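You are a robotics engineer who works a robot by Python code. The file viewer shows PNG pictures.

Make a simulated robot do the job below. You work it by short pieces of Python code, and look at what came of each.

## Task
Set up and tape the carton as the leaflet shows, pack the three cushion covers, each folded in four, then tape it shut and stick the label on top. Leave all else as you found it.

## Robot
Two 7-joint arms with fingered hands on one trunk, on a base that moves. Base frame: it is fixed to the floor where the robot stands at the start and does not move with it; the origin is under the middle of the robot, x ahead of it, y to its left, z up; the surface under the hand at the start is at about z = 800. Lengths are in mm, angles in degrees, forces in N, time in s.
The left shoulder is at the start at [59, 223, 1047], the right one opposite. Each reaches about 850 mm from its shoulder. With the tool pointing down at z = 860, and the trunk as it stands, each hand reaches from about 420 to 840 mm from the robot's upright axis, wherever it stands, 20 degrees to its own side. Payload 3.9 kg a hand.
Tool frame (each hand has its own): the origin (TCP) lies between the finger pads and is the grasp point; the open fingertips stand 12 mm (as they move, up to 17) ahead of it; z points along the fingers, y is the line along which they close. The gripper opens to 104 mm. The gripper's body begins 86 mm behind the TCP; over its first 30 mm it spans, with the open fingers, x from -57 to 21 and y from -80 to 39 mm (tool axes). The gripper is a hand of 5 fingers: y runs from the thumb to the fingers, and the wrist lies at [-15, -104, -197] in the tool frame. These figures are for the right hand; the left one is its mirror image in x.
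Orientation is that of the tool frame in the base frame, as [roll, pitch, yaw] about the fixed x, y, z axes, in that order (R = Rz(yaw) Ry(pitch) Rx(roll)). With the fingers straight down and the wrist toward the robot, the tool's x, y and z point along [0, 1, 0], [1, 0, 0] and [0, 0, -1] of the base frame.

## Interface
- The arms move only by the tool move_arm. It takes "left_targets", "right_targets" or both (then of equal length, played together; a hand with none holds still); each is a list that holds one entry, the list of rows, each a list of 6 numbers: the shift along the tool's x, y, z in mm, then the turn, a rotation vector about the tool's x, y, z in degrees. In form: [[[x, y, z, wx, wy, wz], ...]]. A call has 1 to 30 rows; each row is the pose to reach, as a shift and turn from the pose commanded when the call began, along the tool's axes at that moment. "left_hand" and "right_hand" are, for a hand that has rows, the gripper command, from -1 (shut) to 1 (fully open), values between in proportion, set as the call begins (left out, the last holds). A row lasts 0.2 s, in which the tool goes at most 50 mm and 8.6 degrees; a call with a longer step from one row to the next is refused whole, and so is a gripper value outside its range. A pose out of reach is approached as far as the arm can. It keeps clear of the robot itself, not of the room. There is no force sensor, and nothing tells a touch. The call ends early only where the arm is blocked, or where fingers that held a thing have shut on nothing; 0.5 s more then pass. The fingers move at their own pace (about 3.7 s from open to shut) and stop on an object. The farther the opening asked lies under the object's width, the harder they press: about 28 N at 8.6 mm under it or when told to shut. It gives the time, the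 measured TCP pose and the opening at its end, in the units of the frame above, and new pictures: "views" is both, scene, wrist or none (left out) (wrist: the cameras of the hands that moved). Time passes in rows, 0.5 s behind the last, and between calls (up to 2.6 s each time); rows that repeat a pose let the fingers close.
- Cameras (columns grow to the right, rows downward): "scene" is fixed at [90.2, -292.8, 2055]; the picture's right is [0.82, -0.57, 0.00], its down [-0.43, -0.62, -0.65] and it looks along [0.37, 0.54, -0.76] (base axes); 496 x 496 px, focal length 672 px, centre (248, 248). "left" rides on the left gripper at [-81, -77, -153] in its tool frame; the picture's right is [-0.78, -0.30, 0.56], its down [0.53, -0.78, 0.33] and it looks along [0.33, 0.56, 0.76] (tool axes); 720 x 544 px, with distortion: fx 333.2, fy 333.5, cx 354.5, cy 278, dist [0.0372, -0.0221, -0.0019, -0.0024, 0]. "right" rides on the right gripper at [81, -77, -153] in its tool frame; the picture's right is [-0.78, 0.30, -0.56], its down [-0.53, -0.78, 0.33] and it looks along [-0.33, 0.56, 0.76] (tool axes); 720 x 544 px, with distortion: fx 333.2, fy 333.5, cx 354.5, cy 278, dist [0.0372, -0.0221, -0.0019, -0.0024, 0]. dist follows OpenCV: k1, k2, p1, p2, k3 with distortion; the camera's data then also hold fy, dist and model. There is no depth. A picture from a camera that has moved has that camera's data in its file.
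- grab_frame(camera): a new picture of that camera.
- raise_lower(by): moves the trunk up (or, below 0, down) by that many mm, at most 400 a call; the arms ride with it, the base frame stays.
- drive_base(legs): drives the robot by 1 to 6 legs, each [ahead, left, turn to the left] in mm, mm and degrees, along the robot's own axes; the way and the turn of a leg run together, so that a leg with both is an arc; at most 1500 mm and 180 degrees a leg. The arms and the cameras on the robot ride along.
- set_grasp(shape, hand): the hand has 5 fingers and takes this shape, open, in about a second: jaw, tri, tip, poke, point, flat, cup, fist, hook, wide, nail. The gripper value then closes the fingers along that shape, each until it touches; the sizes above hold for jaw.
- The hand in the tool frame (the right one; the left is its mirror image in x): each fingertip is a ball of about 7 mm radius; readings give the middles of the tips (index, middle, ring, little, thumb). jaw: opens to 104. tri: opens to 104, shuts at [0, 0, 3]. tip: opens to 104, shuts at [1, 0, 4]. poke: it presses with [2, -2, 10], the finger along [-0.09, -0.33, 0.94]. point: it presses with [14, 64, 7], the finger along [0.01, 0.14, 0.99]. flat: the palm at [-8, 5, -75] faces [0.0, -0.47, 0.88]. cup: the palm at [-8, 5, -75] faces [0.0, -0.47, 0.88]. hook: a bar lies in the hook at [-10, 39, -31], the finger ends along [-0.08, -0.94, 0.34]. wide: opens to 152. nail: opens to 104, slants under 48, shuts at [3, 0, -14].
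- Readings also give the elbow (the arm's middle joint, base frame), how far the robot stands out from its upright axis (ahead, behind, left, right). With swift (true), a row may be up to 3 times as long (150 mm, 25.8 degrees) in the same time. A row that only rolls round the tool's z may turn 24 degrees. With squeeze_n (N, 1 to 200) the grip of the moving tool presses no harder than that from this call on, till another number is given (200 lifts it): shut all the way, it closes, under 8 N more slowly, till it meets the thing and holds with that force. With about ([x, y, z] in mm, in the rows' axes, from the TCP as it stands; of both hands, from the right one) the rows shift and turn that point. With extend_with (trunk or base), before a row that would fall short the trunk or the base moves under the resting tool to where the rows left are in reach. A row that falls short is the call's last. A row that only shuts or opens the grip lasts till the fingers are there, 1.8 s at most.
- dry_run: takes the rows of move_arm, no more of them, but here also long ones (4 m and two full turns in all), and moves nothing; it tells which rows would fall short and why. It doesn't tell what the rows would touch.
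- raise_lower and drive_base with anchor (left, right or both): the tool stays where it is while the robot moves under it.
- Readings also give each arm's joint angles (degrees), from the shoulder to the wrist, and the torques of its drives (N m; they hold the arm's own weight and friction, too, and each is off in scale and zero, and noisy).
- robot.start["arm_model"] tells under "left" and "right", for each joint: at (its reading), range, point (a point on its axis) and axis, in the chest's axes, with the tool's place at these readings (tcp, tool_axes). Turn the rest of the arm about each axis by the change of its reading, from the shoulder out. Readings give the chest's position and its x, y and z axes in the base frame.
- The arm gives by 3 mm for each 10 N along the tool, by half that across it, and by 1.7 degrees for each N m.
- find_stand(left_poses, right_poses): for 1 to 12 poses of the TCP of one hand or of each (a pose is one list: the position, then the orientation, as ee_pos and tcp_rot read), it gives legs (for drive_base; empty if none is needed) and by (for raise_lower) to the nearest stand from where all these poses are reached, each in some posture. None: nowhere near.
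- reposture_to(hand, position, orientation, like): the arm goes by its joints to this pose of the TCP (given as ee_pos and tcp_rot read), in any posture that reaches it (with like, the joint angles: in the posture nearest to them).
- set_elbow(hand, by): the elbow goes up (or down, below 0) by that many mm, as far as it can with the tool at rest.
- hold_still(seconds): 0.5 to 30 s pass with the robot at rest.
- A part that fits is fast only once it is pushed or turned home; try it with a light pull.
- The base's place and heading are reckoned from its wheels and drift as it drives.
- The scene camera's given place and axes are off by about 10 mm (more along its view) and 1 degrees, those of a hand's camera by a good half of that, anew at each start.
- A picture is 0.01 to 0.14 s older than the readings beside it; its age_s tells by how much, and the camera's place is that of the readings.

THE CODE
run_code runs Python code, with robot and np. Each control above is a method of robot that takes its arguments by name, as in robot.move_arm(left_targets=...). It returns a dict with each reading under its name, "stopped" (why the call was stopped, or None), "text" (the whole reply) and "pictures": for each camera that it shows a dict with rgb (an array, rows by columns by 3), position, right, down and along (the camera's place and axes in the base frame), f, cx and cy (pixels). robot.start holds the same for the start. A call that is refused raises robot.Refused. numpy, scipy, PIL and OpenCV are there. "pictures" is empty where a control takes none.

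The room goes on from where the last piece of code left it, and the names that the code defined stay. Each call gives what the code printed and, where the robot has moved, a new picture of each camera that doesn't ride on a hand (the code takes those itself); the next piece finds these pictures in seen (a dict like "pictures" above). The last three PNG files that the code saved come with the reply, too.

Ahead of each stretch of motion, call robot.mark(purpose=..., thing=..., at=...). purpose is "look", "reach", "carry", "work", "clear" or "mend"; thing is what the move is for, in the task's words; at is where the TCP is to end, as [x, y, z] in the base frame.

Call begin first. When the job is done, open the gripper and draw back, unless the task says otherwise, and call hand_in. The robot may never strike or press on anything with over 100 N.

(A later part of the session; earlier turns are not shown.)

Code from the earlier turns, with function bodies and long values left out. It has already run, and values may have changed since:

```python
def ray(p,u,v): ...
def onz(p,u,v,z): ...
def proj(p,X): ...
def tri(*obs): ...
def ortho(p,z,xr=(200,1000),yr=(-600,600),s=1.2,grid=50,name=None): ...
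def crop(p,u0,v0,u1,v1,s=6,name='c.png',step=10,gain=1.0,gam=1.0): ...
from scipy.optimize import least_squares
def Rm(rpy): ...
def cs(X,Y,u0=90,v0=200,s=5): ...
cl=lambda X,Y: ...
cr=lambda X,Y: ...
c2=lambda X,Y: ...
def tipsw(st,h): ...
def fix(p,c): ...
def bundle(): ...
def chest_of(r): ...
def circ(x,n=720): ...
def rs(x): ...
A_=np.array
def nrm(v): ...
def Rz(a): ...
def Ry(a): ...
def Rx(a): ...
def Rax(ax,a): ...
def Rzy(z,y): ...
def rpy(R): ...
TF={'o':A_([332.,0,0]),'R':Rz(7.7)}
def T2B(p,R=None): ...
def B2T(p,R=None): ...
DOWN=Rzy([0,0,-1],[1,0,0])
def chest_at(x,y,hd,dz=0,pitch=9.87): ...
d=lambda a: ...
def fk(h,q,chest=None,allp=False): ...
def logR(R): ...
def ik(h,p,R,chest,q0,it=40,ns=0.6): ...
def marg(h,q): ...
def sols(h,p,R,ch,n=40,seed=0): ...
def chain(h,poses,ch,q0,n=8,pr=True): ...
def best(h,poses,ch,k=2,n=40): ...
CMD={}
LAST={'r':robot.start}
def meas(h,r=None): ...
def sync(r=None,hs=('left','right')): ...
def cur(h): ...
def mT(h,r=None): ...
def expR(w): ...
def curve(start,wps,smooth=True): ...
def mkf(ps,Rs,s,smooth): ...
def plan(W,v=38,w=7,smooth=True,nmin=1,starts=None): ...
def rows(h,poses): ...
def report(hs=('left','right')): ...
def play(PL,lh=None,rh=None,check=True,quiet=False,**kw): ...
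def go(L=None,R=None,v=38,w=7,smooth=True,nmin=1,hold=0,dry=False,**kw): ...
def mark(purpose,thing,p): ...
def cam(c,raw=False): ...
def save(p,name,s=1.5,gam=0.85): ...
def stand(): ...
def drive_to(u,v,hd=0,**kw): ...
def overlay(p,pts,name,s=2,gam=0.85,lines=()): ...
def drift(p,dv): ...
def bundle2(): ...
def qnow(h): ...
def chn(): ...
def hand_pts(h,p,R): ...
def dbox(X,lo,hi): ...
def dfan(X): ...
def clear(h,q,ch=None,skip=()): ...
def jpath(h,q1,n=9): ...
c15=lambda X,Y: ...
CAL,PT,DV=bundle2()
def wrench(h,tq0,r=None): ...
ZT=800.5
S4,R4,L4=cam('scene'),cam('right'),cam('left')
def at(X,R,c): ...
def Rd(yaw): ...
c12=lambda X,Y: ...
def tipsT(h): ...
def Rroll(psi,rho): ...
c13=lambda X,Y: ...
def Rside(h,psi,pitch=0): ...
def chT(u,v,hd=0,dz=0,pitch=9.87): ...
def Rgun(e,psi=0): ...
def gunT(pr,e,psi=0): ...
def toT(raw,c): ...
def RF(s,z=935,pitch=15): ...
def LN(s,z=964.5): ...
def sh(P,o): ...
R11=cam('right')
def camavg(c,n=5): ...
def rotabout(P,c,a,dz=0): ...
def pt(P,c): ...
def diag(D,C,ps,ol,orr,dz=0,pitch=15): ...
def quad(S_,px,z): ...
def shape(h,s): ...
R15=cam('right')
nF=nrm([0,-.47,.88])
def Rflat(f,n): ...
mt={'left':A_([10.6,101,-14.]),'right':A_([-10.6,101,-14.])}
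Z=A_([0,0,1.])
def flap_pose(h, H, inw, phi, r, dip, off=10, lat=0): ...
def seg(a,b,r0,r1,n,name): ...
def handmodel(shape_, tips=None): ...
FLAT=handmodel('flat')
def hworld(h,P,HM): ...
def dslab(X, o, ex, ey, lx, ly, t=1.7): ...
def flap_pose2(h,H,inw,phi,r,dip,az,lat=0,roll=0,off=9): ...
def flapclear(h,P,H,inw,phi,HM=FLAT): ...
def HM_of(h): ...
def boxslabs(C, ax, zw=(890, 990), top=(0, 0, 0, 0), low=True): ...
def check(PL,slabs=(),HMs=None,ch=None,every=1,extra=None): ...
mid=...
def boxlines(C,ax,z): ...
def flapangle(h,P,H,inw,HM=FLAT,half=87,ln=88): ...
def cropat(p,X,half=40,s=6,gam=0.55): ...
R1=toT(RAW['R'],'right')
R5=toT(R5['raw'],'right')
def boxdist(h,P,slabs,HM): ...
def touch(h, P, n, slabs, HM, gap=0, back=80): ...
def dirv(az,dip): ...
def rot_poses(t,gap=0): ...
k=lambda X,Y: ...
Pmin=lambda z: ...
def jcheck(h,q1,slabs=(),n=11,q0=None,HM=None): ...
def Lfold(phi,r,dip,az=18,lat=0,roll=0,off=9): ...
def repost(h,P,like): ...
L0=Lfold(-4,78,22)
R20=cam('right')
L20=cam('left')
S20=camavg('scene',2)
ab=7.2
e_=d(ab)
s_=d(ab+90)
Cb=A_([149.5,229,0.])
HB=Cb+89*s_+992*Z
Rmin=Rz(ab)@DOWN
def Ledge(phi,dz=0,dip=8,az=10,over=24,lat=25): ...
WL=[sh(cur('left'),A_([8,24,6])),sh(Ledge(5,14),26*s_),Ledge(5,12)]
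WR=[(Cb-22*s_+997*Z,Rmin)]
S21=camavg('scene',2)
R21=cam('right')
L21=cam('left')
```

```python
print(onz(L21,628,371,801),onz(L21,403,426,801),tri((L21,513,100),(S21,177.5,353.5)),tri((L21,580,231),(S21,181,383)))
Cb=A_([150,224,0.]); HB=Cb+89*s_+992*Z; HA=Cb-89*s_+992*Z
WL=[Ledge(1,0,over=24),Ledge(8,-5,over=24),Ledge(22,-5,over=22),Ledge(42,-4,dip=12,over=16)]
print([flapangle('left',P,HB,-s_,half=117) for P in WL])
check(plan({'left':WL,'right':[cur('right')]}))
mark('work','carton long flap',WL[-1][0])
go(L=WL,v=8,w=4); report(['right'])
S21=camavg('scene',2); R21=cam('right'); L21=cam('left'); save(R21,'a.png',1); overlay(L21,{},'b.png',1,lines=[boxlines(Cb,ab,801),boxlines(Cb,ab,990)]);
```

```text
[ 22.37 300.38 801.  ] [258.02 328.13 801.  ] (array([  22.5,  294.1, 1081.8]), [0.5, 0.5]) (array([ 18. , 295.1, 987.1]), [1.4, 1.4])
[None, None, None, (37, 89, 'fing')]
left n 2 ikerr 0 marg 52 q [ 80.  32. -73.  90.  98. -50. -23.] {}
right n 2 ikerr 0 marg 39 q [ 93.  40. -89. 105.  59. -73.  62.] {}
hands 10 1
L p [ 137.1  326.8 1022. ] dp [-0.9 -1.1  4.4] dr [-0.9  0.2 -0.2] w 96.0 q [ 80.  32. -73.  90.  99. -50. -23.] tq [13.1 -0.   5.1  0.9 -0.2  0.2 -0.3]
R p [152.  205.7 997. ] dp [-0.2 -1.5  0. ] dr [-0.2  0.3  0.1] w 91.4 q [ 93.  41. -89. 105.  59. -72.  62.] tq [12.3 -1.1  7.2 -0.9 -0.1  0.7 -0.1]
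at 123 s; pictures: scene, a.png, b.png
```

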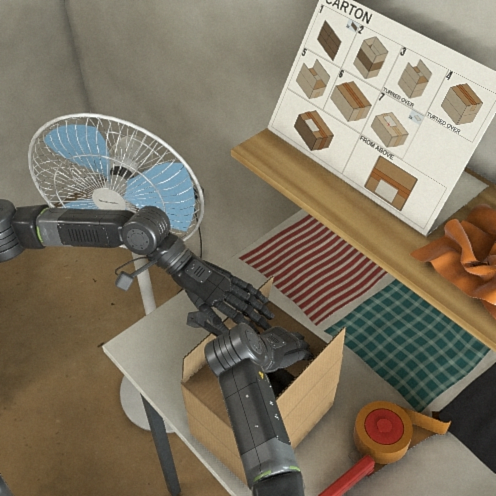

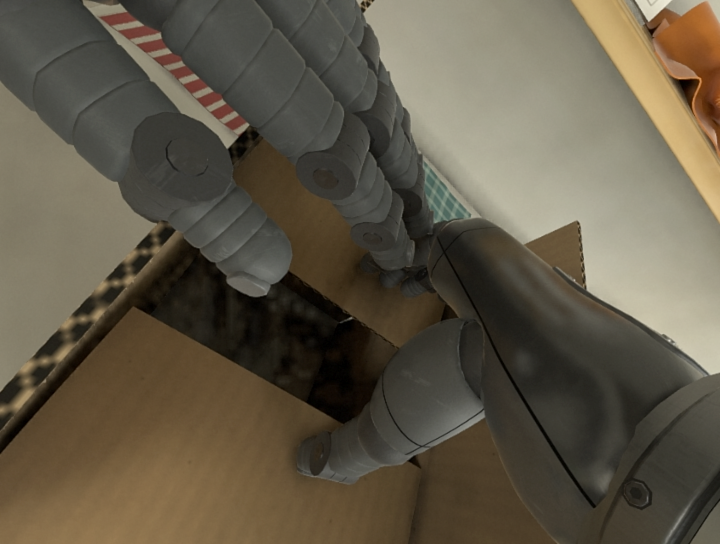

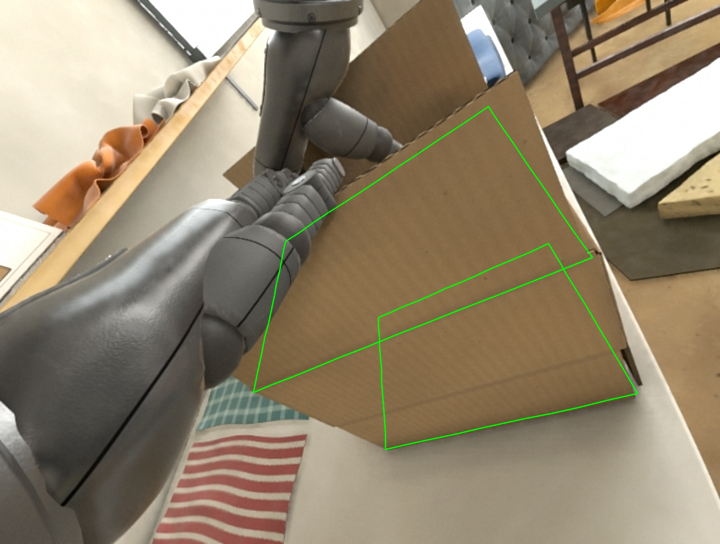

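```python
HMl=FLAT
def Lslope(phi,pen,sway=0,dip=-33,over=24,az=8,lat=25):
    a=np.radians(phi); H=HB-sway*s_; e=np.sin(a)*-s_+np.cos(a)*Z; E=H+89*e+lat*e_
    f=dirv(ab-90+az,dip); R=Rflat(f,-Z); n=R@nF
    return touch('left',at(E+over*f,R,mt['left']),n,[(H,e_,e,117,89)],FLAT,-pen,back=40)
P0=Lslope(0,-8)
WL=[sh(cur('left'),20*s_+22*Z),mid('left',P0,12*s_+14*Z,.6),P0]
WF=[Lslope(2,1),Lslope(15,3,6),Lslope(30,4,12),Lslope(44,4,15,dip=-28,over=18)]
for P in WF: print(P[0].round(),boxdist('left',P,[(HB,e_,Z,117,89)],FLAT)[1:],hworld('left',P,FLAT)[0].round())
check(plan({'left':WL,'right':[cur('right')]}),[(HB,e_,Z,117,89)])
check(plan({'left':WL+WF,'right':[sh(cur('right'),-14*s_)]}))
go(L=WL+WF,dry=True);
```

```text
[ 149.  327. 1001.] ('fing', array([ 182.39,  323.37, 1085.47])) [ 105.  546. 1005.]
[153. 300. 997.] ('fing', array([ 200.45,  320.17, 1073.18])) [ 109.  519. 1001.]
[156. 273. 987.] ('thumb', array([ 103.01,  310.53, 1039.61])) [112. 492. 992.]
[155. 265. 974.] ('palm', array([ 136.96,  317.21, 1035.42])) [112. 483. 998.]
left n 9 ikerr 0 marg 35 q [ 40.  25. -35.  84. 129. -46. -79.] {'box': (5, 'fing', 0)}
right n 9 ikerr 0 marg 39 q [ 92.  40. -88. 105.  59. -73.  62.] {'box': (55, 'cam', 0)}
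hands 18 0
left n 11 ikerr 0 marg 35 q [ 43.  17. -41.  78. 119. -41. -76.] {'table': (113, 'fore', 9)}
right n 11 ikerr 0 marg 39 q [ 92.  42. -88. 105.  59. -72.  60.] {}
hands 5 10
11 rows: every row is in reach
left fingertips at the last pose, as now bent (base frame): [[451.0, 248.0, 1068.0], [475.0, 247.0, 1074.0], [493.0, 263.0, 1070.0], [505.0, 293.0, 1058.0], [410.0, 274.0, 1048.0]]
at 126 s; pictures: scene
```

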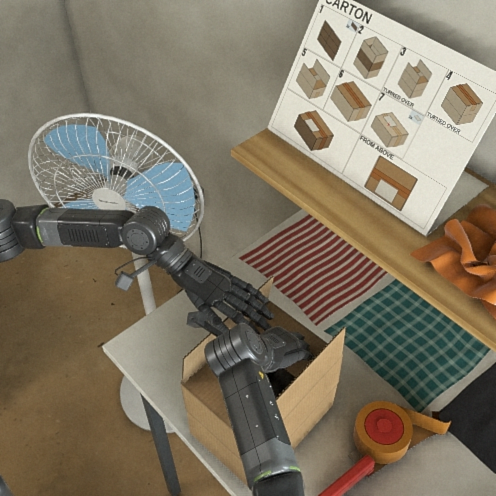

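```python
mark('mend','carton long flap',P0[0])
go(L=WL,v=24,w=6)
WF=[Lslope(2,1,over=20),Lslope(15,3,6,over=18),Lslope(28,4,11,over=16),Lslope(38,4,14,dip=-31,over=14)]
PR=cur('right')
mark('work','carton long flap',WF[-1][0])
go(L=WF,R=[PR,sh(PR,-5*s_),sh(PR,-10*s_),sh(PR,-14*s_)],v=9,w=4)
S21=camavg('scene',2); R21=cam('right'); L21=cam('left'); save(R21,'a.png',1); overlay(L21,{},'b.png',1,lines=[boxlines(Cb,ab,801),boxlines(Cb,ab,990)]);
```

```text
L p [ 146.   334.4 1008.9] dp [-1.4 -0.3  0.2] dr [-0.2  0.  -0.1] w 96.0 q [ 41.  27. -38.  84. 132. -43. -81.] tq [13.9  1.5  5.8  4.9  0.8  0.2 -0.1]
L p [153.4 271.6 984.4] dp [-1.1 -0.8  7. ] dr [-0.7  0.  -0.3] w 0.0 q [ 44.  19. -43.  78. 129. -40. -83.] tq [10.6  2.5  1.3  2.4 -1.  -0.2 -0.3]
R p [153.2 192.5 997.5] dp [-0.8 -0.8  0.5] dr [-0.   0.2  0.2] w 90.6 q [ 93.  42. -89. 105.  60. -72.  60.] tq [12.3  0.3  6.8 -0.5 -0.2  0.1 -0.2]
at 133 s; pictures: scene, a.png, b.png
```

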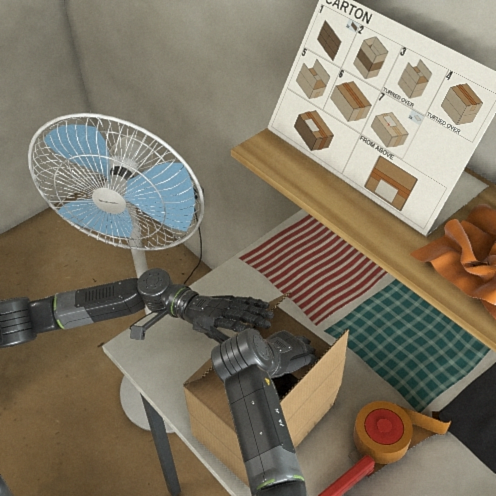

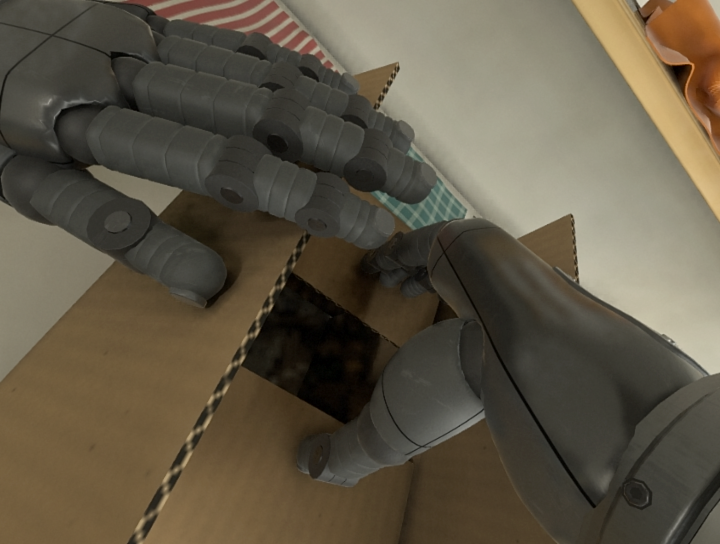

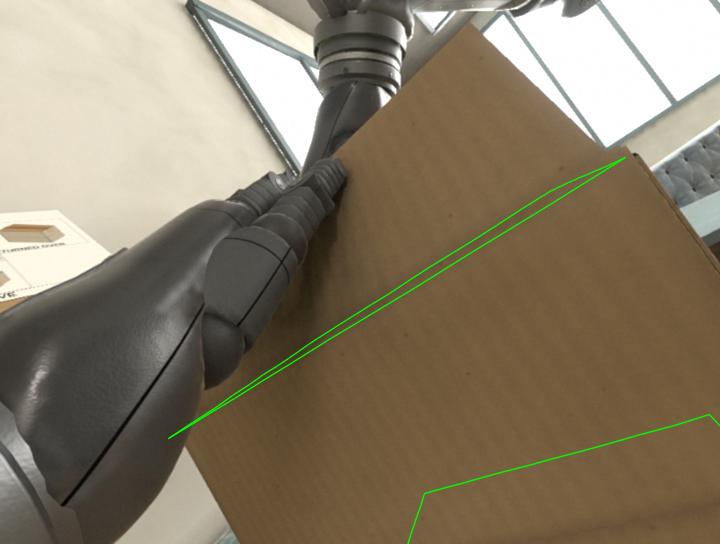

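```python
crop(S21,160,260,360,490,3,'c.png',gam=.8)
print('Bfar',tri((R21,398,63),(S21,290,293)),'Afar',tri((R21,572,214),(S21,348,330)),'hnl',tri((L21,630,148),(S21,184,387)))
print(LAST['r']['left_fingertips'],tipsT('left'))
JAW=HM_of('right')
def Rfold(phi,tau,r=74,lat=72,off=9,H=None):
    a=np.radians(phi); e=np.sin(a)*s_+np.cos(a)*Z; n=-np.cos(a)*s_+np.sin(a)*Z
    X=(HA if H is None else H)+r*e+off*n+lat*e_; t=np.radians(tau)
    return at(X,Rzy(np.sin(t)*s_-np.cos(t)*Z,np.cos(t)*s_+np.sin(t)*Z),[-11,59,3.5])
```

```text
Bfar (array([ 261.5,  269.1, 1066.5]), [3.2, 3.2]) Afar (array([ 272.1,  134.9, 1079.8]), [2.5, 2.5]) hnl (array([ 16.5, 283. , 990.9]), [0.8, 0.8])
[[-12.2, 96.9, -26.2], [10.6, 106.0, -20.4], [31.6, 96.3, -23.9], [54.6, 76.1, -37.2], [-40.8, 57.5, -49.0]] [[ 148.62  243.33 1081.37]
 [ 173.14  239.93 1086.24]
 [ 191.38  252.96 1079.54]
 [ 208.    279.79 1068.69]
 [ 110.74  274.15 1058.89]]
at 133 s; pictures: c.png
```

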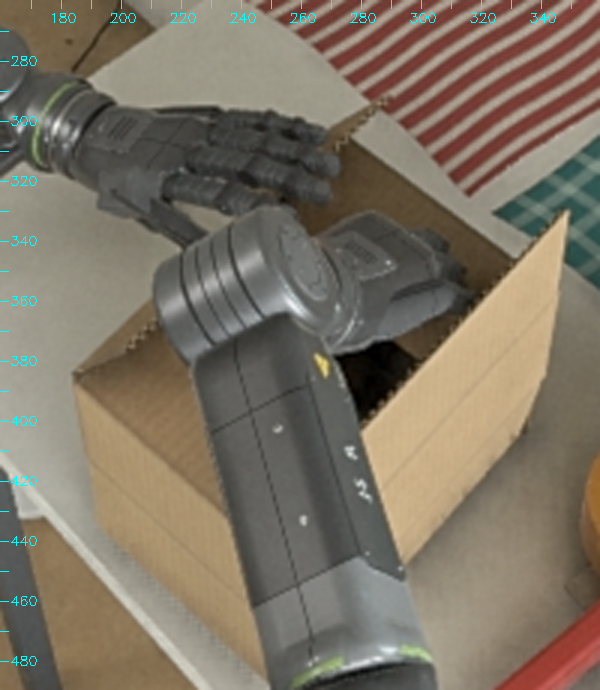

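```python
Cb=A_([146.5,209,0.]); HB=Cb+89*s_+991*Z; HA=Cb-89*s_+991*Z
PLc=cur('left'); PR=cur('right')
Ln=(PLc[0]-12*s_-14*Z,PLc[1])
mark('work','carton long flap',Ln[0])
go(L=Ln,R=sh(PR,-7*s_),v=6)
R22=cam('right'); print('edge',onz(R22,398,63,1060))
PR=cur('right')
F0=Rfold(-10,58)
WR=[sh(PR,60*Z-2*s_),sh(PR,112*Z-25*s_),(Cb-140*s_+20*e_+1122*Z,Rz(40)@Rax(e_,12)@Rmin),sh(Rfold(-25,45,85),20*Z),F0]
PL=plan({'right':WR}); PL['left']=[mT('left')]*len(PL['right'])
check(PL,boxslabs(Cb,ab,top=(None,None,45,-2))); go(R=WR,dry=True); save(R22,'a.png',1)
```

```text
L p [154.7 259.  966.6] dp [-1.3 -1.4  3.2] dr [-0.4 -0.  -0.3] w 96.0 q [ 43.  17. -43.  76. 128. -40. -85.] tq [12.   0.6  2.9  3.7 -0.3 -0.  -0.2]
R p [154.7 185.1 997.2] dp [-0.2 -1.2  0.2] dr [-0.1  0.3  0.1] w 90.9 q [ 93.  43. -88. 105.  60. -71.  59.] tq [12.8 -0.   7.2 -0.2 -0.4  0.5 -0. ]
edge [ 283.5   265.62 1060.  ]
right n 22 ikerr 61 marg 3 q [  65.   26.   -8.   27.  114. -111.  -86.] {'shelf': (76, 'wrist', 19), 'gun': (101, 'thumb', 21), 'disp': (113, 'wrist', 21), 'box': (10, 'fing', 21)}
left n 22 ikerr 0 marg 32 q [ 37.   9. -29.  76. 112. -49. -79.] {'table': (99, 'fore', 21), 'box': (-7, 'fing', 21)}
hands 19 0
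22 rows: right hand would fall short: row 16, 17, 18, 19, 20, 21, 22 (row 16: the arm is stretched; short by 8.0 mm and 5.0 degrees; the last pose is in reach with the trunk moved by -200.0 mm; with extend_with the robot looks for a place from which the rows are in reach)
right fingertips at the last pose, as now bent (base frame): [[531.0, 133.0, 1063.0], [547.0, 139.0, 1062.0], [564.0, 139.0, 1064.0], [584.0, 127.0, 1073.0], [552.0, 75.0, 966.0]]
at 136 s; pictures: scene, a.png
```

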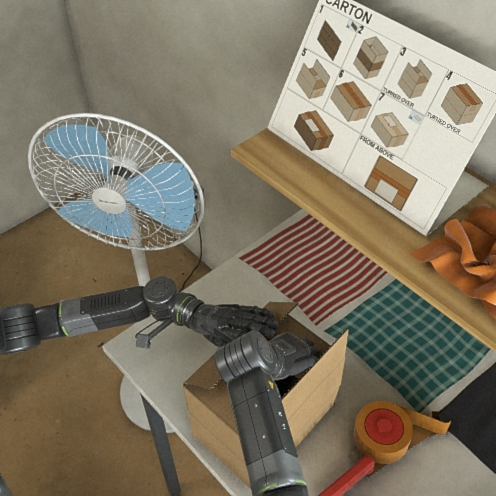

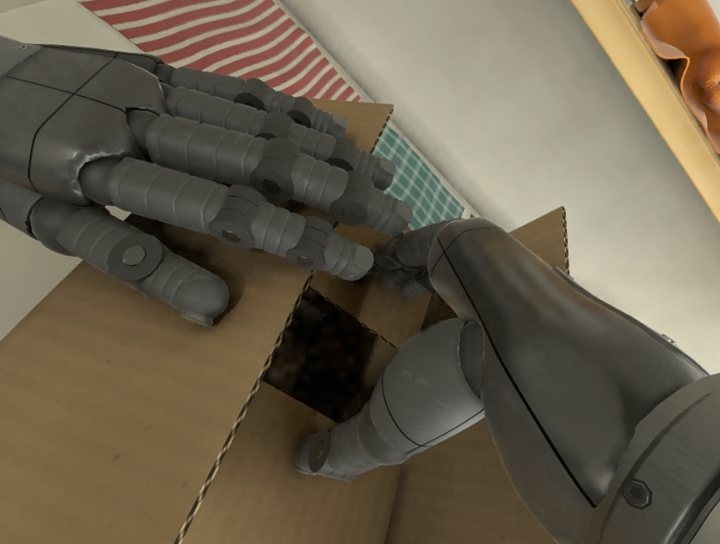

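```python
TGB=np.diag([-1,1,-1.]); tgB=A_([-207,30,0.])
def gunP(pr,e,psi): G=Rgun(e,psi); return (A_(pr,float)+G@tgB,G@TGB)
def Lhold(cross=25,lat=-10,az=25,dip=3,dz=0,C=None,zt=995):
    C=Cb if C is None else C
    return at(C-cross*s_+lat*e_+(zt+7+dz)*Z,Rflat(dirv(ab-90+az,dip),-Z),mt['left'])
Pick=(A_([181,7,826.]),Rzy(-Z,d(86.5)))
Rseq=[Pick,sh(Pick,150*Z),gunP(Cb+150*e_+1060*Z,60,ab),gunP(Cb+132*e_+945*Z,94,ab),gunP(Cb+125*e_+1003*Z,90,ab),gunP(Cb+1007*Z,55,ab),gunP(Cb-120*e_+1007*Z,45,ab),gunP(Cb-132*e_+945*Z,32,ab),gunP(Cb-132*e_+945*Z,60,ab)]
hend=Cb-132*e_+945*Z+Rgun(32,ab)@[-295,30,0]
res=[]
for hd in (0,12,24):
 for u in(-340,-380,-420):
  for v in(80,160,240):
    c=chT(u,v,hd,133,1.9)
    q,e=ik('right',*T2B(*Pick),c,[85,50,-60,80,80,-85,-20],80); q2,w,m=chain('right',[T2B(*P) for P in Rseq[1:]],c,q,n=5,pr=False)
    ql,el=ik('left',*T2B(*Lhold()),c,[70,30,-60,80,100,-55,-30],80)
    fr=(Rz(-hd)@(hend-[u,v,0]))[:2]
    res.append((round(max(e,w,el)),round(min(m,marg('right',q))),round(marg('left',ql)),hd,u,v,fr.round().tolist()))
for r_ in sorted(res,key=lambda r:(r[0],-r[1]))[:14]: print(r_)
```

```text
(0, 7, 33, 0, -420, 80, [203.0, 83.0])
(0, 3, 30, 0, -420, 160, [203.0, 3.0])
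(0, 3, 31, 0, -420, 240, [203.0, -77.0])
(0, 1, 25, 0, -380, 80, [163.0, 83.0])
(5, 0, 44, 12, -420, 80, [216.0, 39.0])
(15, 0, 22, 0, -380, 160, [163.0, 3.0])
(15, 0, 23, 0, -380, 240, [163.0, -77.0])
(15, 0, 42, 12, -420, 240, [183.0, -117.0])
(18, 0, 17, 0, -340, 80, [123.0, 83.0])
(20, 0, 41, 12, -420, 160, [199.0, -39.0])
(26, 0, 35, 12, -380, 80, [177.0, 47.0])
(31, 0, 33, 24, -420, 240, [154.0, -153.0])
(34, 0, 49, 24, -420, 80, [219.0, -7.0])
(38, 0, 14, 0, -340, 160, [123.0, 3.0])
at 136 s; pictures: none, as the robot has not moved
```

```python
c=chT(-400,120,0,133,1.9)
q,e=ik('right',*T2B(*Pick),c,[85,50,-60,80,80,-85,-20],80); print(q.round(),e); chain('right',[T2B(*P) for P in Rseq[1:]],c,q,n=5)
print('lower trunk'); c=chT(-400,120,0,0); c=(c[0]+TF['R']@[0,0,0],c[1])
q,e=ik('right',*T2B(*Pick),c,[85,50,-60,80,80,-85,-20],80); print(q.round(),e); chain('right',[T2B(*P) for P in Rseq[1:]],c,q,n=5)
print(B2T(chn()[0]),stand())
```

```text
[ 62.  28. -64.  65.  94. -68. -62.] 0.043168081993506316
right [181.   7. 976.] err 0.0 marg 36 q [ 75.  31. -61.  73.  98. -79. -50.] elb [ -61. -256. 1108.] wr [ 190.  -98. 1173.]
right [ 218.  218. 1254.] err 0.0 marg 37 q [ 65.  14. -43.  79. 115. -22.  10.] elb [ -45. -165. 1054.] wr [ 161.   12. 1189.]
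right [ 321.  231. 1149.] err 0.0 marg 28 q [ 73.   5. -50.  46. 116. -33.  29.] elb [ -25. -114. 1093.] wr [ 242.   22. 1142.]
right [ 300.  228. 1210.] err 0.0 marg 29 q [ 76.   9. -51.  57. 109. -30.  40.] elb [ -23. -137. 1108.] wr [ 221.   20. 1195.]
right [  53.  197. 1194.] err 0.0 marg 26 q [ 47.  29. -48. 118.  55.  -8.  64.] elb [-124. -249.  987.] wr [   1.   -8. 1122.]
right [ -97.  178. 1175.] err 0.0 marg 1 q [ 21.  30. -42. 143.  39. -12.  58.] elb [-230. -255.  917.] wr [-135.  -25. 1090.]
right [-143.  172. 1080.] err 0.0 marg 2 q [ 18.  43. -62. 135.  27.  21.  46.] elb [-261. -312.  946.] wr [-160.  -29.  984.]
right [ -61.  183. 1139.] err 0.0 marg 5 q [ 17.  27. -38. 139.  45. -20.  61.] elb [-246. -237.  901.] wr [-119.  -23. 1074.]
lower trunk
[ 80.  30. -59.  73.  95. -80. -50.] 0.005285564631636135
right [181.   7. 976.] err 0.0 marg 23 q [ 97.  28. -58.  68. 102. -92. -44.] elb [ -43. -240. 1040.] wr [ 190.  -98. 1173.]
right [ 218.  218. 1254.] err 0.0 marg 27 q [ 92.  13. -47.  72. 108. -23.  31.] elb [ -19. -162. 1018.] wr [ 161.   12. 1189.]
right [ 321.  231. 1149.] err 0.0 marg 27 q [ 96.   4. -52.  42. 111. -38.  44.] elb [ -12. -108. 1040.] wr [ 242.   22. 1142.]
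right [ 300.  228. 1210.] err 0.0 marg 27 q [100.   6. -51.  47. 107. -37.  51.] elb [ -13. -119. 1062.] wr [ 221.   20. 1195.]
right [  53.  197. 1194.] err 0.0 marg 27 q [ 77.  29. -48. 117.  43. -20.  96.] elb [ -63. -247.  947.] wr [   1.   -8. 1122.]
right [ -97.  178. 1175.] err 7.7 marg 0 q [ 63.  28. -40. 144.  27. -32.  98.] elb [ -93. -243.  883.] wr [-124.  -25. 1091.]
right [-143.  172. 1080.] err 21.0 marg 0 q [ 40.  34. -48. 144.  16.  -2.  76.] elb [-189. -271.  810.] wr [-133.  -21.  972.]
right [ -61.  183. 1139.] err 18.9 marg 0 q [ 56.  24. -36. 144.  33. -42.  98.] elb [-111. -222.  846.] wr [-119.  -23. 1074.]
[-400.88  333.12 1183.3 ] (array([-379.7,  334.7]), np.float64(0.4))
at 136 s; pictures: none, as the robot has not moved
```

```python
PR=cur('right')
WR=[sh(PR,60*Z-3*s_),sh(PR,118*Z-22*s_)]
mark('clear','carton short flaps',WR[-1][0])
go(R=WR,v=26)
Lkeep=CMD['left']; before=mT('left')
mark('reach','carton long flap',F0[0])
r=drive_to(-425,88,anchor='left'); print(mT('left')[0]-before[0]); CMD['left']=Lkeep; report(); print(B2T(r['left_elbow']),r['chest position'])
S23=camavg('scene',2); R23=cam('right'); L23=cam('left'); crop(S23,160,260,360,490,3,'c.png',gam=.8)
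PTT={n:B2T(X) for n,X in PT.items() if n in('K','T','hub','grfr','gyfl','redfl')}; PTT['rol']=A_([388,-35.2,855]); overlay(R23,PTT,'a.png',1.4,lines=[boxlines(Cb,ab,991),[[0,-300,ZT],[0,583,ZT]]]);
```

```text
R p [ 158.3  164.6 1115.3] dp [0.6 0.1 0.3] dr [-0.1  0.2  0.1] w 96.9 q [104.  44. -82. 100.  73. -80.  50.] tq [12.8 -1.   7.7 -1.1 -0.4  0.8 -0. ]
stand (array([-425.7,   92.4]), np.float64(-0.2)) None
[-1.55  2.73  0.2 ]
L p [153.6 262.5 965.9] dp [-2.4  2.   2.5] dr [-0.4 -0.  -0.3] w 0.0 q [ 48.  32. -30.  53. 140. -74. -93.] tq [14.   4.8  3.5  2.9  0.1  0.2 -0.1]
R p [ 109.9  -82.3 1115.3] dp [0. 0. 0.] dr [0. 0. 0.] w 96.9 q [104.  44. -82. 100.  73. -80.  50.] tq [12.9 -0.7  8.3 -0.8 -0.3  0.8 -0.1]
[-192.81  477.14  996.  ] [-123.5, 30.0, 1183.2]
at 147 s; pictures: scene, c.png, a.png
```

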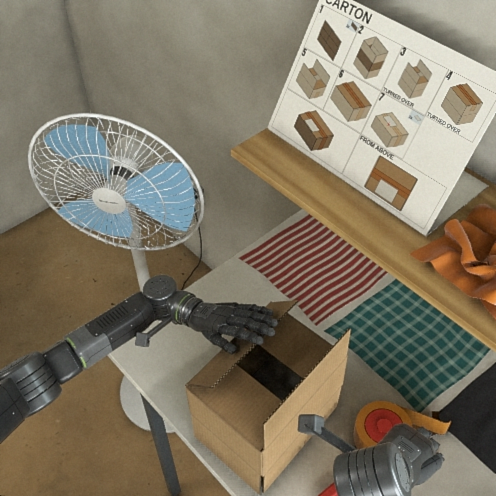

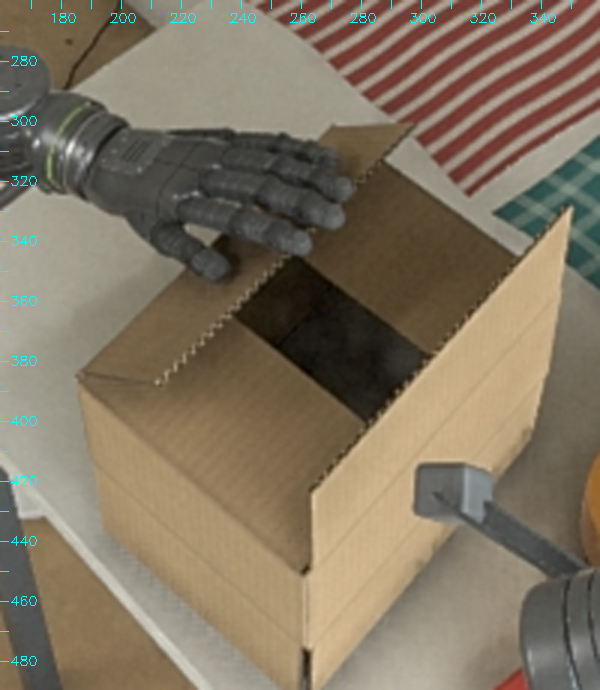

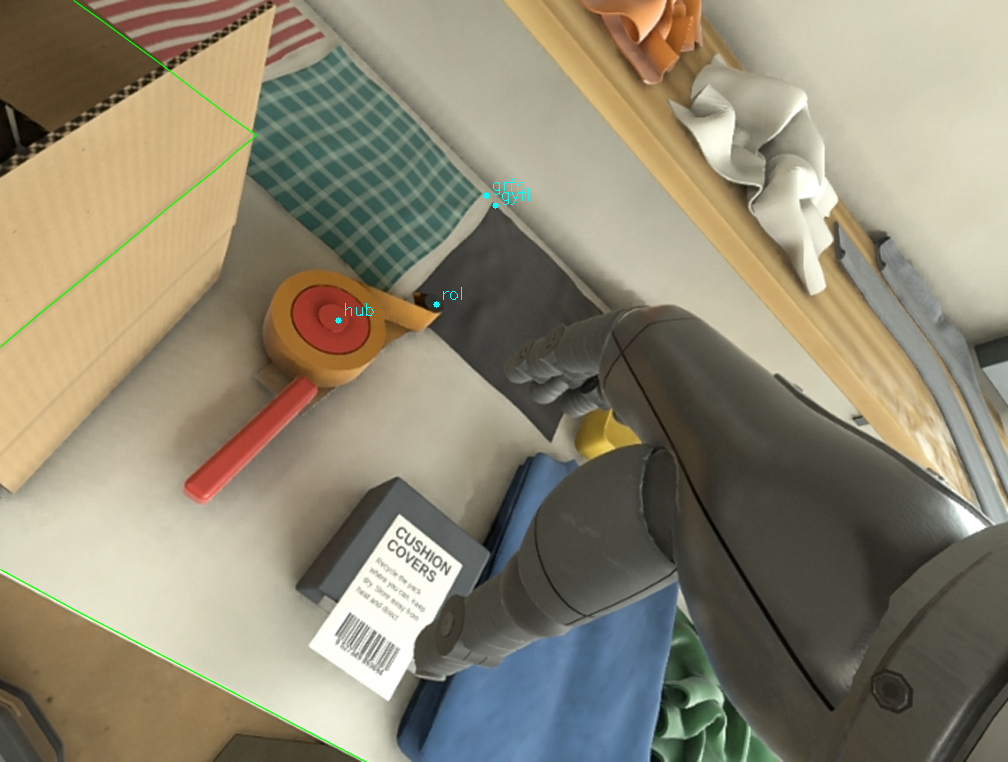

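```python
def recam(p,c):
    q=fix(p['raw'],CAL[c]); q['raw']=p['raw']; q['rgb']=p['rgb']; M=np.stack([q['right'],q['down'],q['along']],1)
    pos,M=B2T(q['position'],M); q['position']=pos; q['right'],q['down'],q['along']=M.T; return q
def fitdrift(obs,edges=(),apply=True):
    # obs: (cam,(u,v),X in T); edges: (cam,(u,v)) on the table's front edge
    c0=np.r_[stand()[0],0]
    def mv(p,x):
        q=dict(p); Rr=Rz(x[2]); q['position']=c0+Rr@(p['position']-c0)+[x[0],x[1],0]
        for k_ in('right','down','along'): q[k_]=Rr@p[k_]
        return q
    def f(x):
        r=[x/[6,6,.35]]
        for p,uv,X in obs: r.append((proj(mv(p,x),X)[0]-uv)/1.2)
        for p,uv in edges: r.append([onz(mv(p,x),*uv,ZT)[0]/1.5])
        return np.concatenate(r)
    s=least_squares(f,np.zeros(3)); print('drift',s.x.round(2),'res',s.fun[3:].round(1))
    if apply:
        x=s.x; Rr=Rz(x[2]); Rn=TF['R']@Rr.T; TF['o']=TF['o']+TF['R']@c0-Rn@(c0+[x[0],x[1],0]); TF['R']=Rn
c14=lambda X,Y: cs(X,Y,0,0,1.4)
crop(R23,120,120,380,380,4,'a.png',gam=.6)
```

```text
at 147 s; pictures: a.png
```

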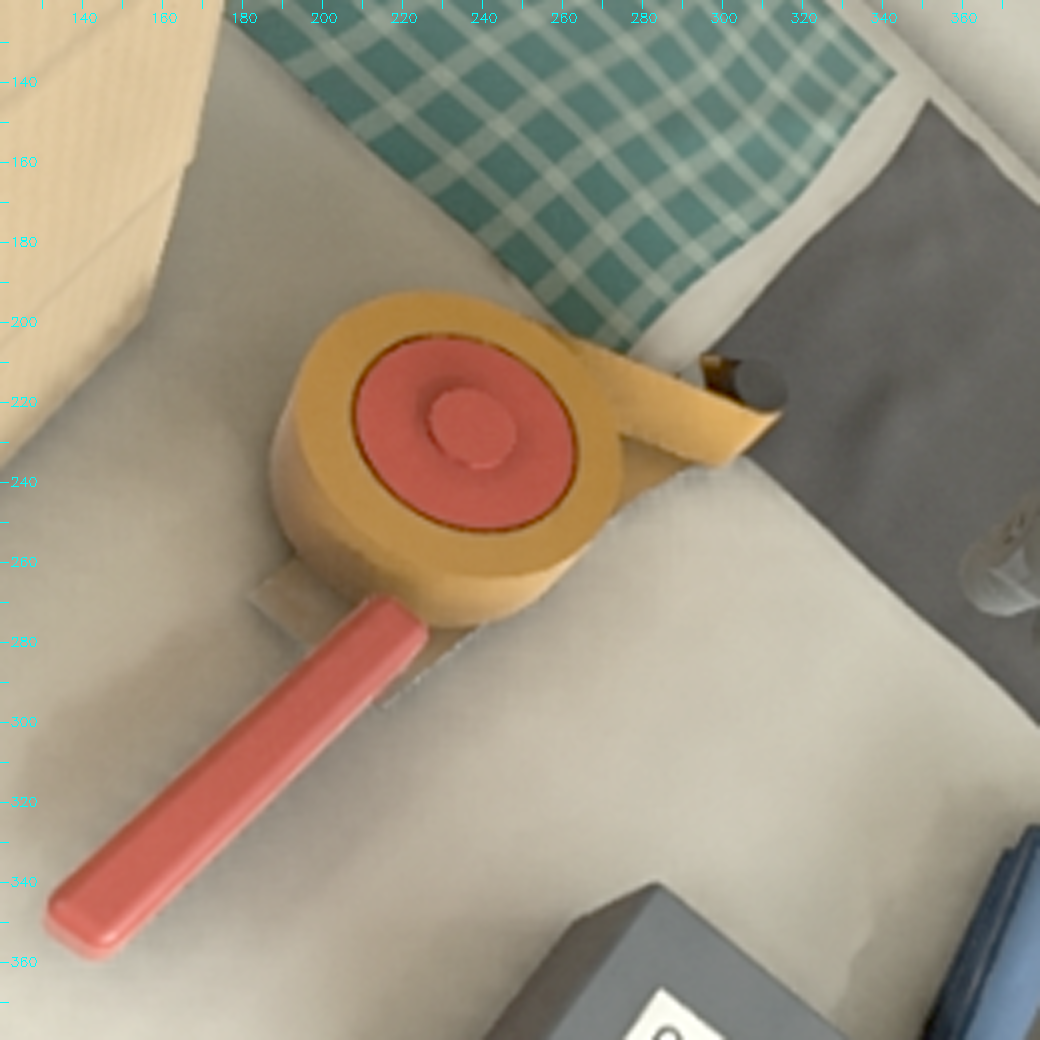

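```python
knob,e=tri((R1,356,219),(R5,640.5,277.5),(R15,641,187),(R11,706,237),(S4,383.5,425));print(knob,e)
knob,e=tri((R1,356,219),(R5,640.5,277.5),(R15,641,187));print(knob,e)
LM={'knob':knob,'rol':A_([388,-35.2,855]),'tooth':A_([378.1,-9.1,855.2]),'grfr':B2T(PT['grfr']),'gyfl':B2T(PT['gyfl']),'K':B2T(PT['K']),'T':B2T(PT['T'])}
fitdrift([(R23,(238,226),LM['knob']),(R23,(310,215.5),LM['rol']),(R23,(294.5,208.5),LM['tooth']),(R23,(343,137.5),LM['grfr']),(R23,(351.5,144),LM['gyfl'])],[(R23,c14(5,574)),(R23,c14(350,756))])
R23=recam(R23,'right'); L23=recam(L23,'left')
# handle top face corners
k4=lambda X,Y:cs(X,Y,120,120,4); k3=lambda X,Y:cs(X,Y,280,150,3)
print('front L',tri((R23,*k4(381,596)),(R1,*k3(208,378))),'front R',tri((R23,*k4(427,626)),(R1,*k3(245,398))))
print('rear L',tri((R23,*k4(52,908)),(R1,*k3(104,735))),'rear R',tri((R23,*k4(108,950)),(R1,*k3(148,754))))
print('plate',tri((R23,*k4(248,594)),(R1,*k3(68,404))),onz(R23,*k4(380,708),802))
k=lambda X,Y:cs(X,Y,160,260,3)
Q=quad(S23,[k(331,126),k(553,278),k(305,572),k(78,376)],991)
print(tri((S23,*k(570,207)),(R23,*c14(275,4))),onz(S23,*k(313,492),1080),onz(R23,*c14(255,137),991),onz(S23,*k(415,123),1050),onz(S23,*k(156,385),1050))
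```

```text
[286.2  29.6 856.9] [1.1, 0.9, 1.2, 0.7, 0.7]
[286.9  29.  856.4] [0.9, 0.8, 1.2]
drift [ 1.09 -1.51 -0.12] res [ 0.2  0.8 -0.8 -0.1 -1.1 -0.6  1.7  0.1  0.   0.4  0.2 -0.8]
front L (array([222.7,  15.4, 845.9]), [0.2, 0.2]) front R (array([223.9,  -1.3, 844.6]), [0.3, 0.3])
rear L (array([ 97.8,  21.8, 847.9]), [1.2, 1.2]) rear R (array([ 97.3,   4.6, 843.6]), [1.4, 1.4])
plate (array([211.7,  48.5, 807.5]), [0.9, 0.9]) [209.17  -6.33 802.  ]
corners [[258.0, 318.0], [279.0, 141.0], [39.0, 104.0], [22.0, 285.0]] c [149. 212.] sides [178. 243. 182. 238.] dirs [ -83.3 -171.2   95.3    7.9] angles [88.7 92.1 86.5 92.7]
(array([ 270.1,  131.2, 1086.4]), [0.5, 0.5]) [  44.35  102.59 1080.  ] [276.62 131.61 991.  ] [ 267.42  252.06 1050.  ] [  33.66  220.4  1050.  ]
at 147 s; pictures: none, as the robot has not moved
```

```python
ab=7.7; e_=d(ab); s_=d(ab+90); Cb=A_([149,210,0.]); HB=Cb+89*s_+991*Z; HA=Cb-89*s_+991*Z
def Lon(phi,tiplat,dip,az,lat,pen):
    a=np.radians(phi); e=np.sin(a)*-s_+np.cos(a)*Z; R=Rflat(dirv(ab-90+az,dip),-Z)
    X=Cb+tiplat*s_+lat*e_+(991+(89-tiplat)/np.tan(a)+12)*Z
    return touch('left',at(X,R,mt['left']),-Z,[(HB,e_,e,117,89)],FLAT,-pen,back=50)
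def Rfold(phi,tau,r=74,lat=66,off=9,az=-25):
    a=np.radians(phi); e=np.sin(a)*s_+np.cos(a)*Z; n=-np.cos(a)*s_+np.sin(a)*Z
    X=HA+r*e+off*n+lat*e_; t=np.radians(tau); i2=Rz(az)@s_
    return at(X,Rzy(np.sin(t)*i2-np.cos(t)*Z,np.cos(t)*i2+np.sin(t)*Z),[-11,59,3.5])
JAW=HM_of('right')
F0=Rfold(-10,52)
WR0=[mid('right',F0,A_([0,-25,10])),F0]
WR1=[Rfold(0,52,76),Rfold(25,42,76,off=6),Rfold(48,30,75,off=6)]
print([flapangle('right',P,HA,s_,JAW,117) for P in [F0]+WR1])
WR2=[Rfold(70,18,72,off=7,az=-12),Rfold(90,6,70,off=6,az=0)]
print([flapangle('right',P,HA,s_,JAW,117) for P in WR2])
WL2=[Lon(66,12,-12,16,10,4),Lon(90,15,6,24,-8,4)]
print([ (P[0].round(),pt(P,mt['left']).round()) for P in [cur('left')]+WL2])
check(plan({'left':[cur('left')]*2,'right':WR0}),boxslabs(Cb,ab,top=(None,None,None,-2)))
WLa=[cur('left')]*5+WL2; WRa=WR0+WR1+WR2
check(plan({'left':WLa,'right':WRa})); go(L=WLa,R=WRa,dry=True);
```

```text
[(-4, 73, 'fing'), (5, 77, 'fing'), (32, 80, 'fing'), (53, 81, 'fing')]
[(72, 76, 'fing'), (92, 70, 'fing')]
[(array([157., 258., 963.]), array([ 178.,  222., 1057.])), (array([120., 281., 955.]), array([ 157.,  223., 1030.])), (array([ 84., 293., 944.]), array([139., 224., 995.]))]
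left n 13 ikerr 0 marg 27 q [ 45.  24. -13.  52. 122. -80. -88.] {'box': (8, 'thumb', 0)}
right n 13 ikerr 0 marg 37 q [ 60.  18. -42.  55. 127. -54. -79.] {'gun': (108, 'thumb', 12), 'disp': (110, 'fore', 12), 'box': (3, 'fing', 12)}
hands 99 12
left n 23 ikerr 0 marg 27 q [ 33.  46. -21.  98.  89. -62. -39.] {}
right n 23 ikerr 46 marg 12 q [ 86.  -2. -69.  27. 110. -79. -73.] {'shelf': (100, 'wrist', 22), 'gun': (112, 'thumb', 12), 'disp': (112, 'fore', 12)}
hands 30 16
23 rows: right hand would fall short: row 21, 22, 23 (row 21: the arm is stretched; short by 5.0 mm and 5.0 degrees; no clear posture reaches the last pose from here; it does with the base 100.0 mm ahead and 0.0 to the left; it does with the tool turned by [8.0, -29.0, -3.0] degrees about the base axes; with extend_with the robot looks for a place from which the rows are in reach)
left fingertips at the last pose, as now bent (base frame): [[412.0, 237.0, 1007.0], [437.0, 243.0, 1006.0], [449.0, 264.0, 1006.0], [450.0, 297.0, 1010.0], [361.0, 254.0, 1012.0]]
right fingertips at the last pose, as now bent (base frame): [[502.0, 225.0, 997.0], [518.0, 229.0, 996.0], [534.0, 233.0, 1000.0], [550.0, 234.
at 149 s; pictures: scene
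```

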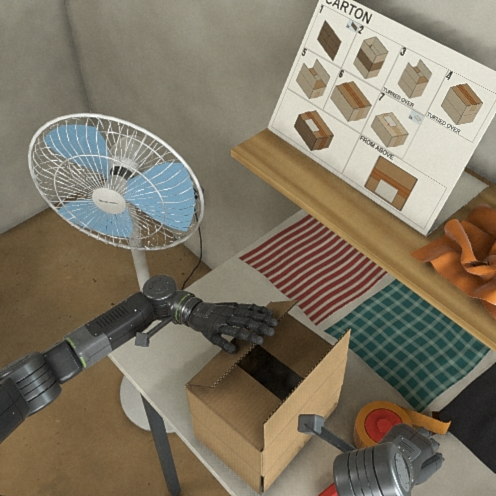

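```python
F0=Rfold(-14,52,lat=55,az=-30)
WR0=[mid('right',F0,A_([0,-25,10])),F0]
WR1=[Rfold(-3,52,76,lat=55,az=-30),Rfold(22,42,76,lat=55,off=6,az=-30),Rfold(46,30,75,lat=55,off=6,az=-30)]
WR2=[Rfold(68,20,71,lat=58,off=7,az=-34),Rfold(89,9,67,lat=60,off=6,az=-36)]
print([flapangle('right',P,HA,s_,JAW,117) for P in [F0]+WR1+WR2])
WLa=[cur('left')]*5+WL2; WRa=WR0+WR1+WR2
check(plan({'left':WLa,'right':WRa})); go(L=WLa,R=WRa,dry=True)
mark('reach','carton long flap',F0[0])
go(R=WR0,v=32,w=6)
mark('work','carton long flap',WR1[-1][0])
go(R=WR1,v=12,w=4); report(['left'])
S24=camavg('scene',2); R24=cam('right'); save(R24,'a.png',1); crop(S24,160,260,360,490,3,'c.png',gam=.8);
```

```text
[(-7, 73, 'fing'), (3, 76, 'fing'), (30, 80, 'fing'), (52, 82, 'fing'), (72, 81, 'fing'), (91, 67, 'fing')]
left n 23 ikerr 0 marg 27 q [ 33.  46. -21.  98.  89. -62. -39.] {}
right n 23 ikerr 0 marg 36 q [ 85.  13. -80.  64.  92. -50. -16.] {'gun': (114, 'thumb', 11), 'disp': (113, 'fore', 12)}
hands 23 16
23 rows: every row is in reach
left fingertips at the last pose, as now bent (base frame): [[412.0, 237.0, 1007.0], [437.0, 243.0, 1006.0], [449.0, 264.0, 1006.0], [450.0, 297.0, 1010.0], [361.0, 254.0, 1012.0]]
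right fingertips at the last pose, as now bent (base frame): [[497.0, 230.0, 998.0], [513.0, 225.0, 998.0], [528.0, 218.0, 1001.0], [541.0, 208.0, 1020.0], [463.0, 118.0, 981.0]]
R p [ 193.6   69.9 1016.7] dp [-0.4 -0.9  0.4] dr [ 0.   0.1 -0.2] w 96.9 q [ 56.  24. -44.  68. 126. -43. -74.] tq [14.9  1.2  6.3  4.2  0.6  0.4 -0. ]
R p [ 180.1  130.9 1025.2] dp [ 1.6 -2.9  4.3] dr [ 0.9 -0.4 -0.5] w 100.9 q [ 77.  23. -71.  72. 109. -37. -40.] tq [13.4 -1.9  4.7  3.1  0.2 -0.3 -0.1]
L p [154.6 261.6 967. ] dp [-2.8  3.8  3.6] dr [-0.8 -0.1 -0.4] w 0.0 q [ 47.  32. -30.  53. 140. -74. -93.] tq [14.1  3.4  2.9  4.3  0.3  0.1 -0.1]
at 159 s; pictures: scene, a.png, c.png
```

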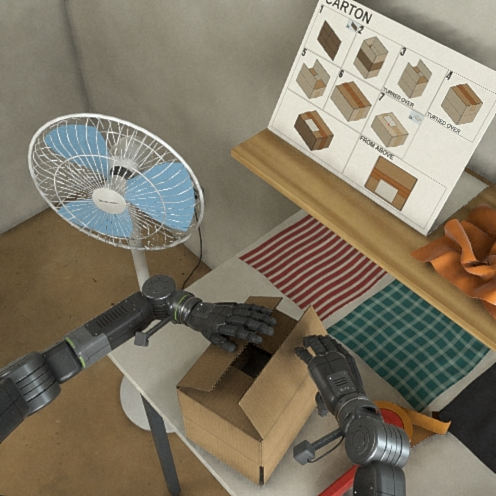

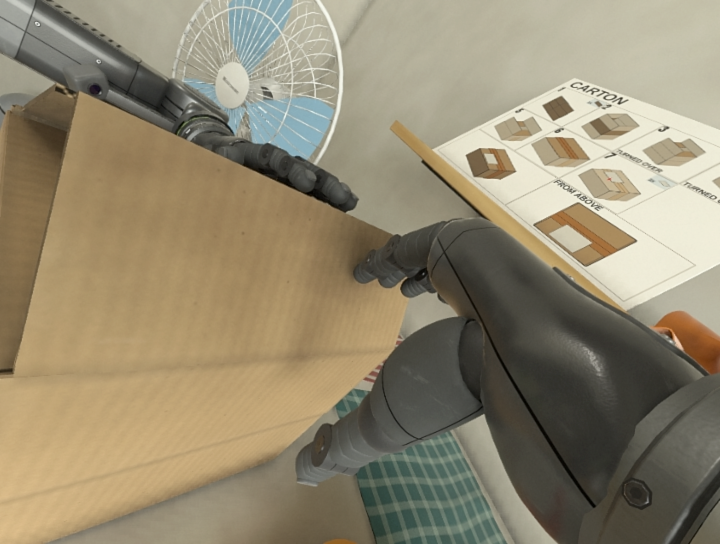

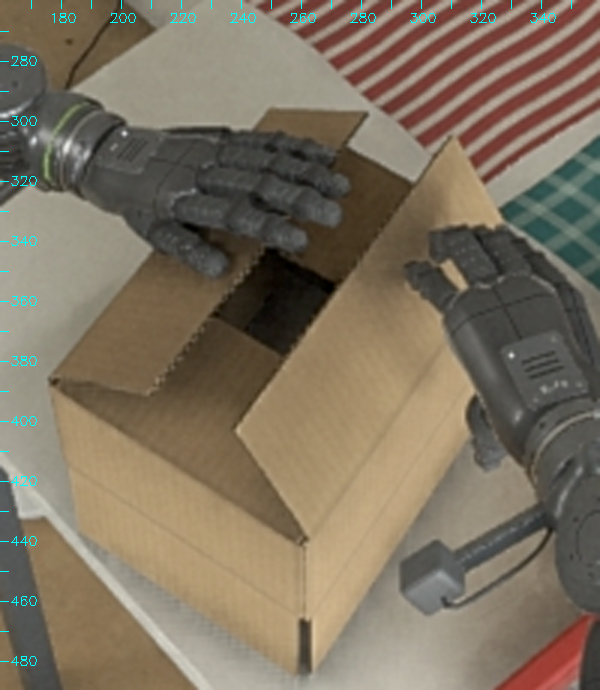

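```python
def box3(S_,fl,nl,nr,z=990):
    fl,nl,nr=[onz(S_,*p,z) for p in(fl,nl,nr)]; a1=np.degrees(np.arctan2(*(fl-nl)[[1,0]])); a2=np.degrees(np.arctan2(*(nl-nr)[[1,0]]))-90
    C=(fl+nr)/2; print('fl,nl,nr',fl.round(),nl.round(),nr.round(),'C',C.round(1),'ang',round(a1,1),round(a2,1),'len',np.linalg.norm(fl-nl).round(),np.linalg.norm(nl-nr).round()); C[2]=0; return C,a1
box3(S24,k(271,108),k(52,382),k(305,540))
print(tri((S24,*k(237,430)),(R24,78,93)),tri((S24,*k(305,540)),(R24,12,374)),onz(S24,*k(305,672),802))
print(tipsT('right'),tipsT('left'))
```

```text
fl,nl,nr [240. 356. 990.] [  8. 292. 990.] [ 52. 118. 990.] C [145.6 236.7 990. ] ang 15.3 13.9 len 240.0 180.0
(array([  40.6,  159.4, 1071.6]), [0.9, 0.9]) (array([ 50.8, 116.7, 994.2]), [0.6, 0.6]) [ 51.02 119.41 802.  ]
[[ 191.62  179.69 1049.89]
 [ 210.52  174.86 1052.67]
 [ 224.87  166.68 1054.99]
 [ 235.08  150.71 1071.15]
 [ 160.57   84.5   993.44]] [[ 151.37  230.44 1057.42]
 [ 174.62  229.39 1069.1 ]
 [ 193.6   243.3  1064.13]
 [ 209.1   269.66 1051.4 ]
 [ 113.44  263.03 1039.94]]
at 159 s; pictures: none, as the robot has not moved
```

```python
def setbox(C,a,zh=992):
    global Cb,ab,e_,s_,HA,HB
    ab=a; e_=d(ab); s_=d(ab+90); Cb=A_([C[0],C[1],0.]); HB=Cb+89*s_+zh*Z; HA=Cb-89*s_+zh*Z
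setbox([146,236],14.7,993)
WR=[Rfold(42,28,70,lat=52,off=3,az=-34),Rfold(58,22,70,lat=54,off=5,az=-36)]
WL=[cur('left'),Lon(58,10,-20,8,15,4)]
print([pt(P,[-11,59,3.5]).round() for P in [cur('right')]+WR],[pt(P,mt['left']).round() for P in WL])
check(plan({'left':WL,'right':WR}))
go(L=WL,R=WR,v=9,w=3)
S24=camavg('scene',2); crop(S24,160,260,360,490,3,'c.png',gam=.8);
```

```text
[array([ 209.,  179., 1047.]), array([ 208.,  206., 1047.]), array([ 206.,  218., 1034.])] [array([ 178.,  222., 1057.]), array([ 158.,  249., 1044.])]
left n 3 ikerr 0 marg 27 q [ 38.  43. -25.  74. 130. -61. -80.] {}
right n 3 ikerr 0 marg 38 q [ 82.  15. -76.  65. 104. -42. -32.] {}
hands 3 0
L p [123.9 301.  962.9] dp [-2.3  3.   3.3] dr [-0.5 -0.4 -0.2] w 96.0 q [ 39.  45. -30.  74. 135. -59. -82.] tq [10.9  6.3  4.9  3.   0.4 -0.1 -0. ]
R p [ 176.6  169.7 1019.7] dp [ 0.8 -0.6  4.2] dr [ 0.6 -0.3 -0.1] w 103.0 q [ 82.  16. -76.  65. 104. -42. -32.] tq [13.2 -1.2  4.2  1.1  0.2 -0.1 -0.1]
at 161 s; pictures: scene, c.png
```

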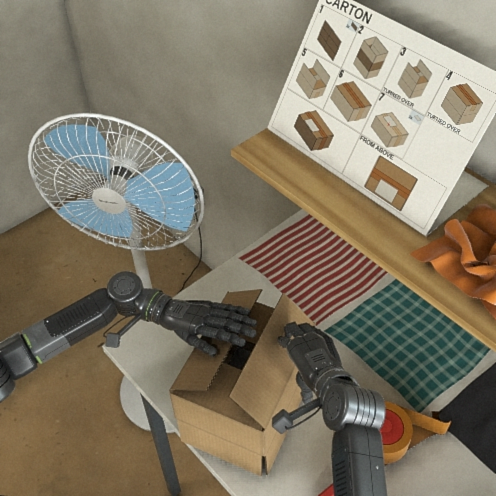

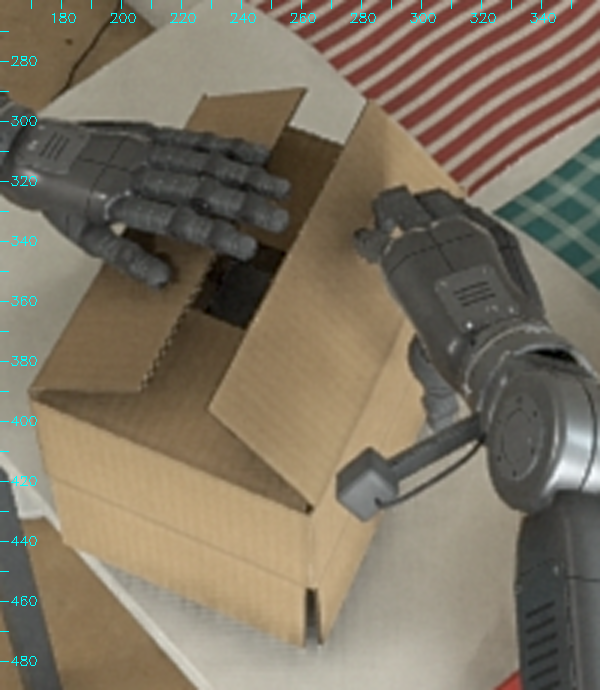

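```python
C,a=box3(S24,k(205,95),k(30,393),k(311,508),992)
R24=cam('right'); L24=cam('left'); save(R24,'a.png',1); save(L24,'b.png',1)
print(onz(S24,*k(210,408),1062),onz(S24,*k(368,98),1062),onz(S24,*k(305,88),1042),onz(S24,*k(142,388),1042),onz(S24,*k(64,540),803),onz(S24,*k(321,645),801))
print(tipsT('right'),tipsT('left'))
```

```text
fl,nl,nr [214. 392. 992.] [ -6. 294. 992.] [ 66. 129. 992.] C [140.2 260.6 992. ] ang 23.9 23.7 len 241.0 181.0
[  42.59  183.78 1062.  ] [ 253.11  279.15 1062.  ] [ 240.33  322.73 1042.  ] [  29.16  228.1  1042.  ] [ -6.79 291.32 803.  ] [ 70.6  125.73 801.  ]
[[ 191.39  219.45 1035.56]
 [ 207.2   217.61 1039.35]
 [ 221.88  210.12 1041.95]
 [ 233.33  196.69 1059.53]
 [ 156.82  119.07  995.54]] [[ 129.45  255.69 1051.73]
 [ 154.93  253.96 1056.08]
 [ 171.57  271.06 1053.  ]
 [ 183.18  301.11 1047.88]
 [  85.92  283.61 1036.19]]
at 161 s; pictures: a.png, b.png
```

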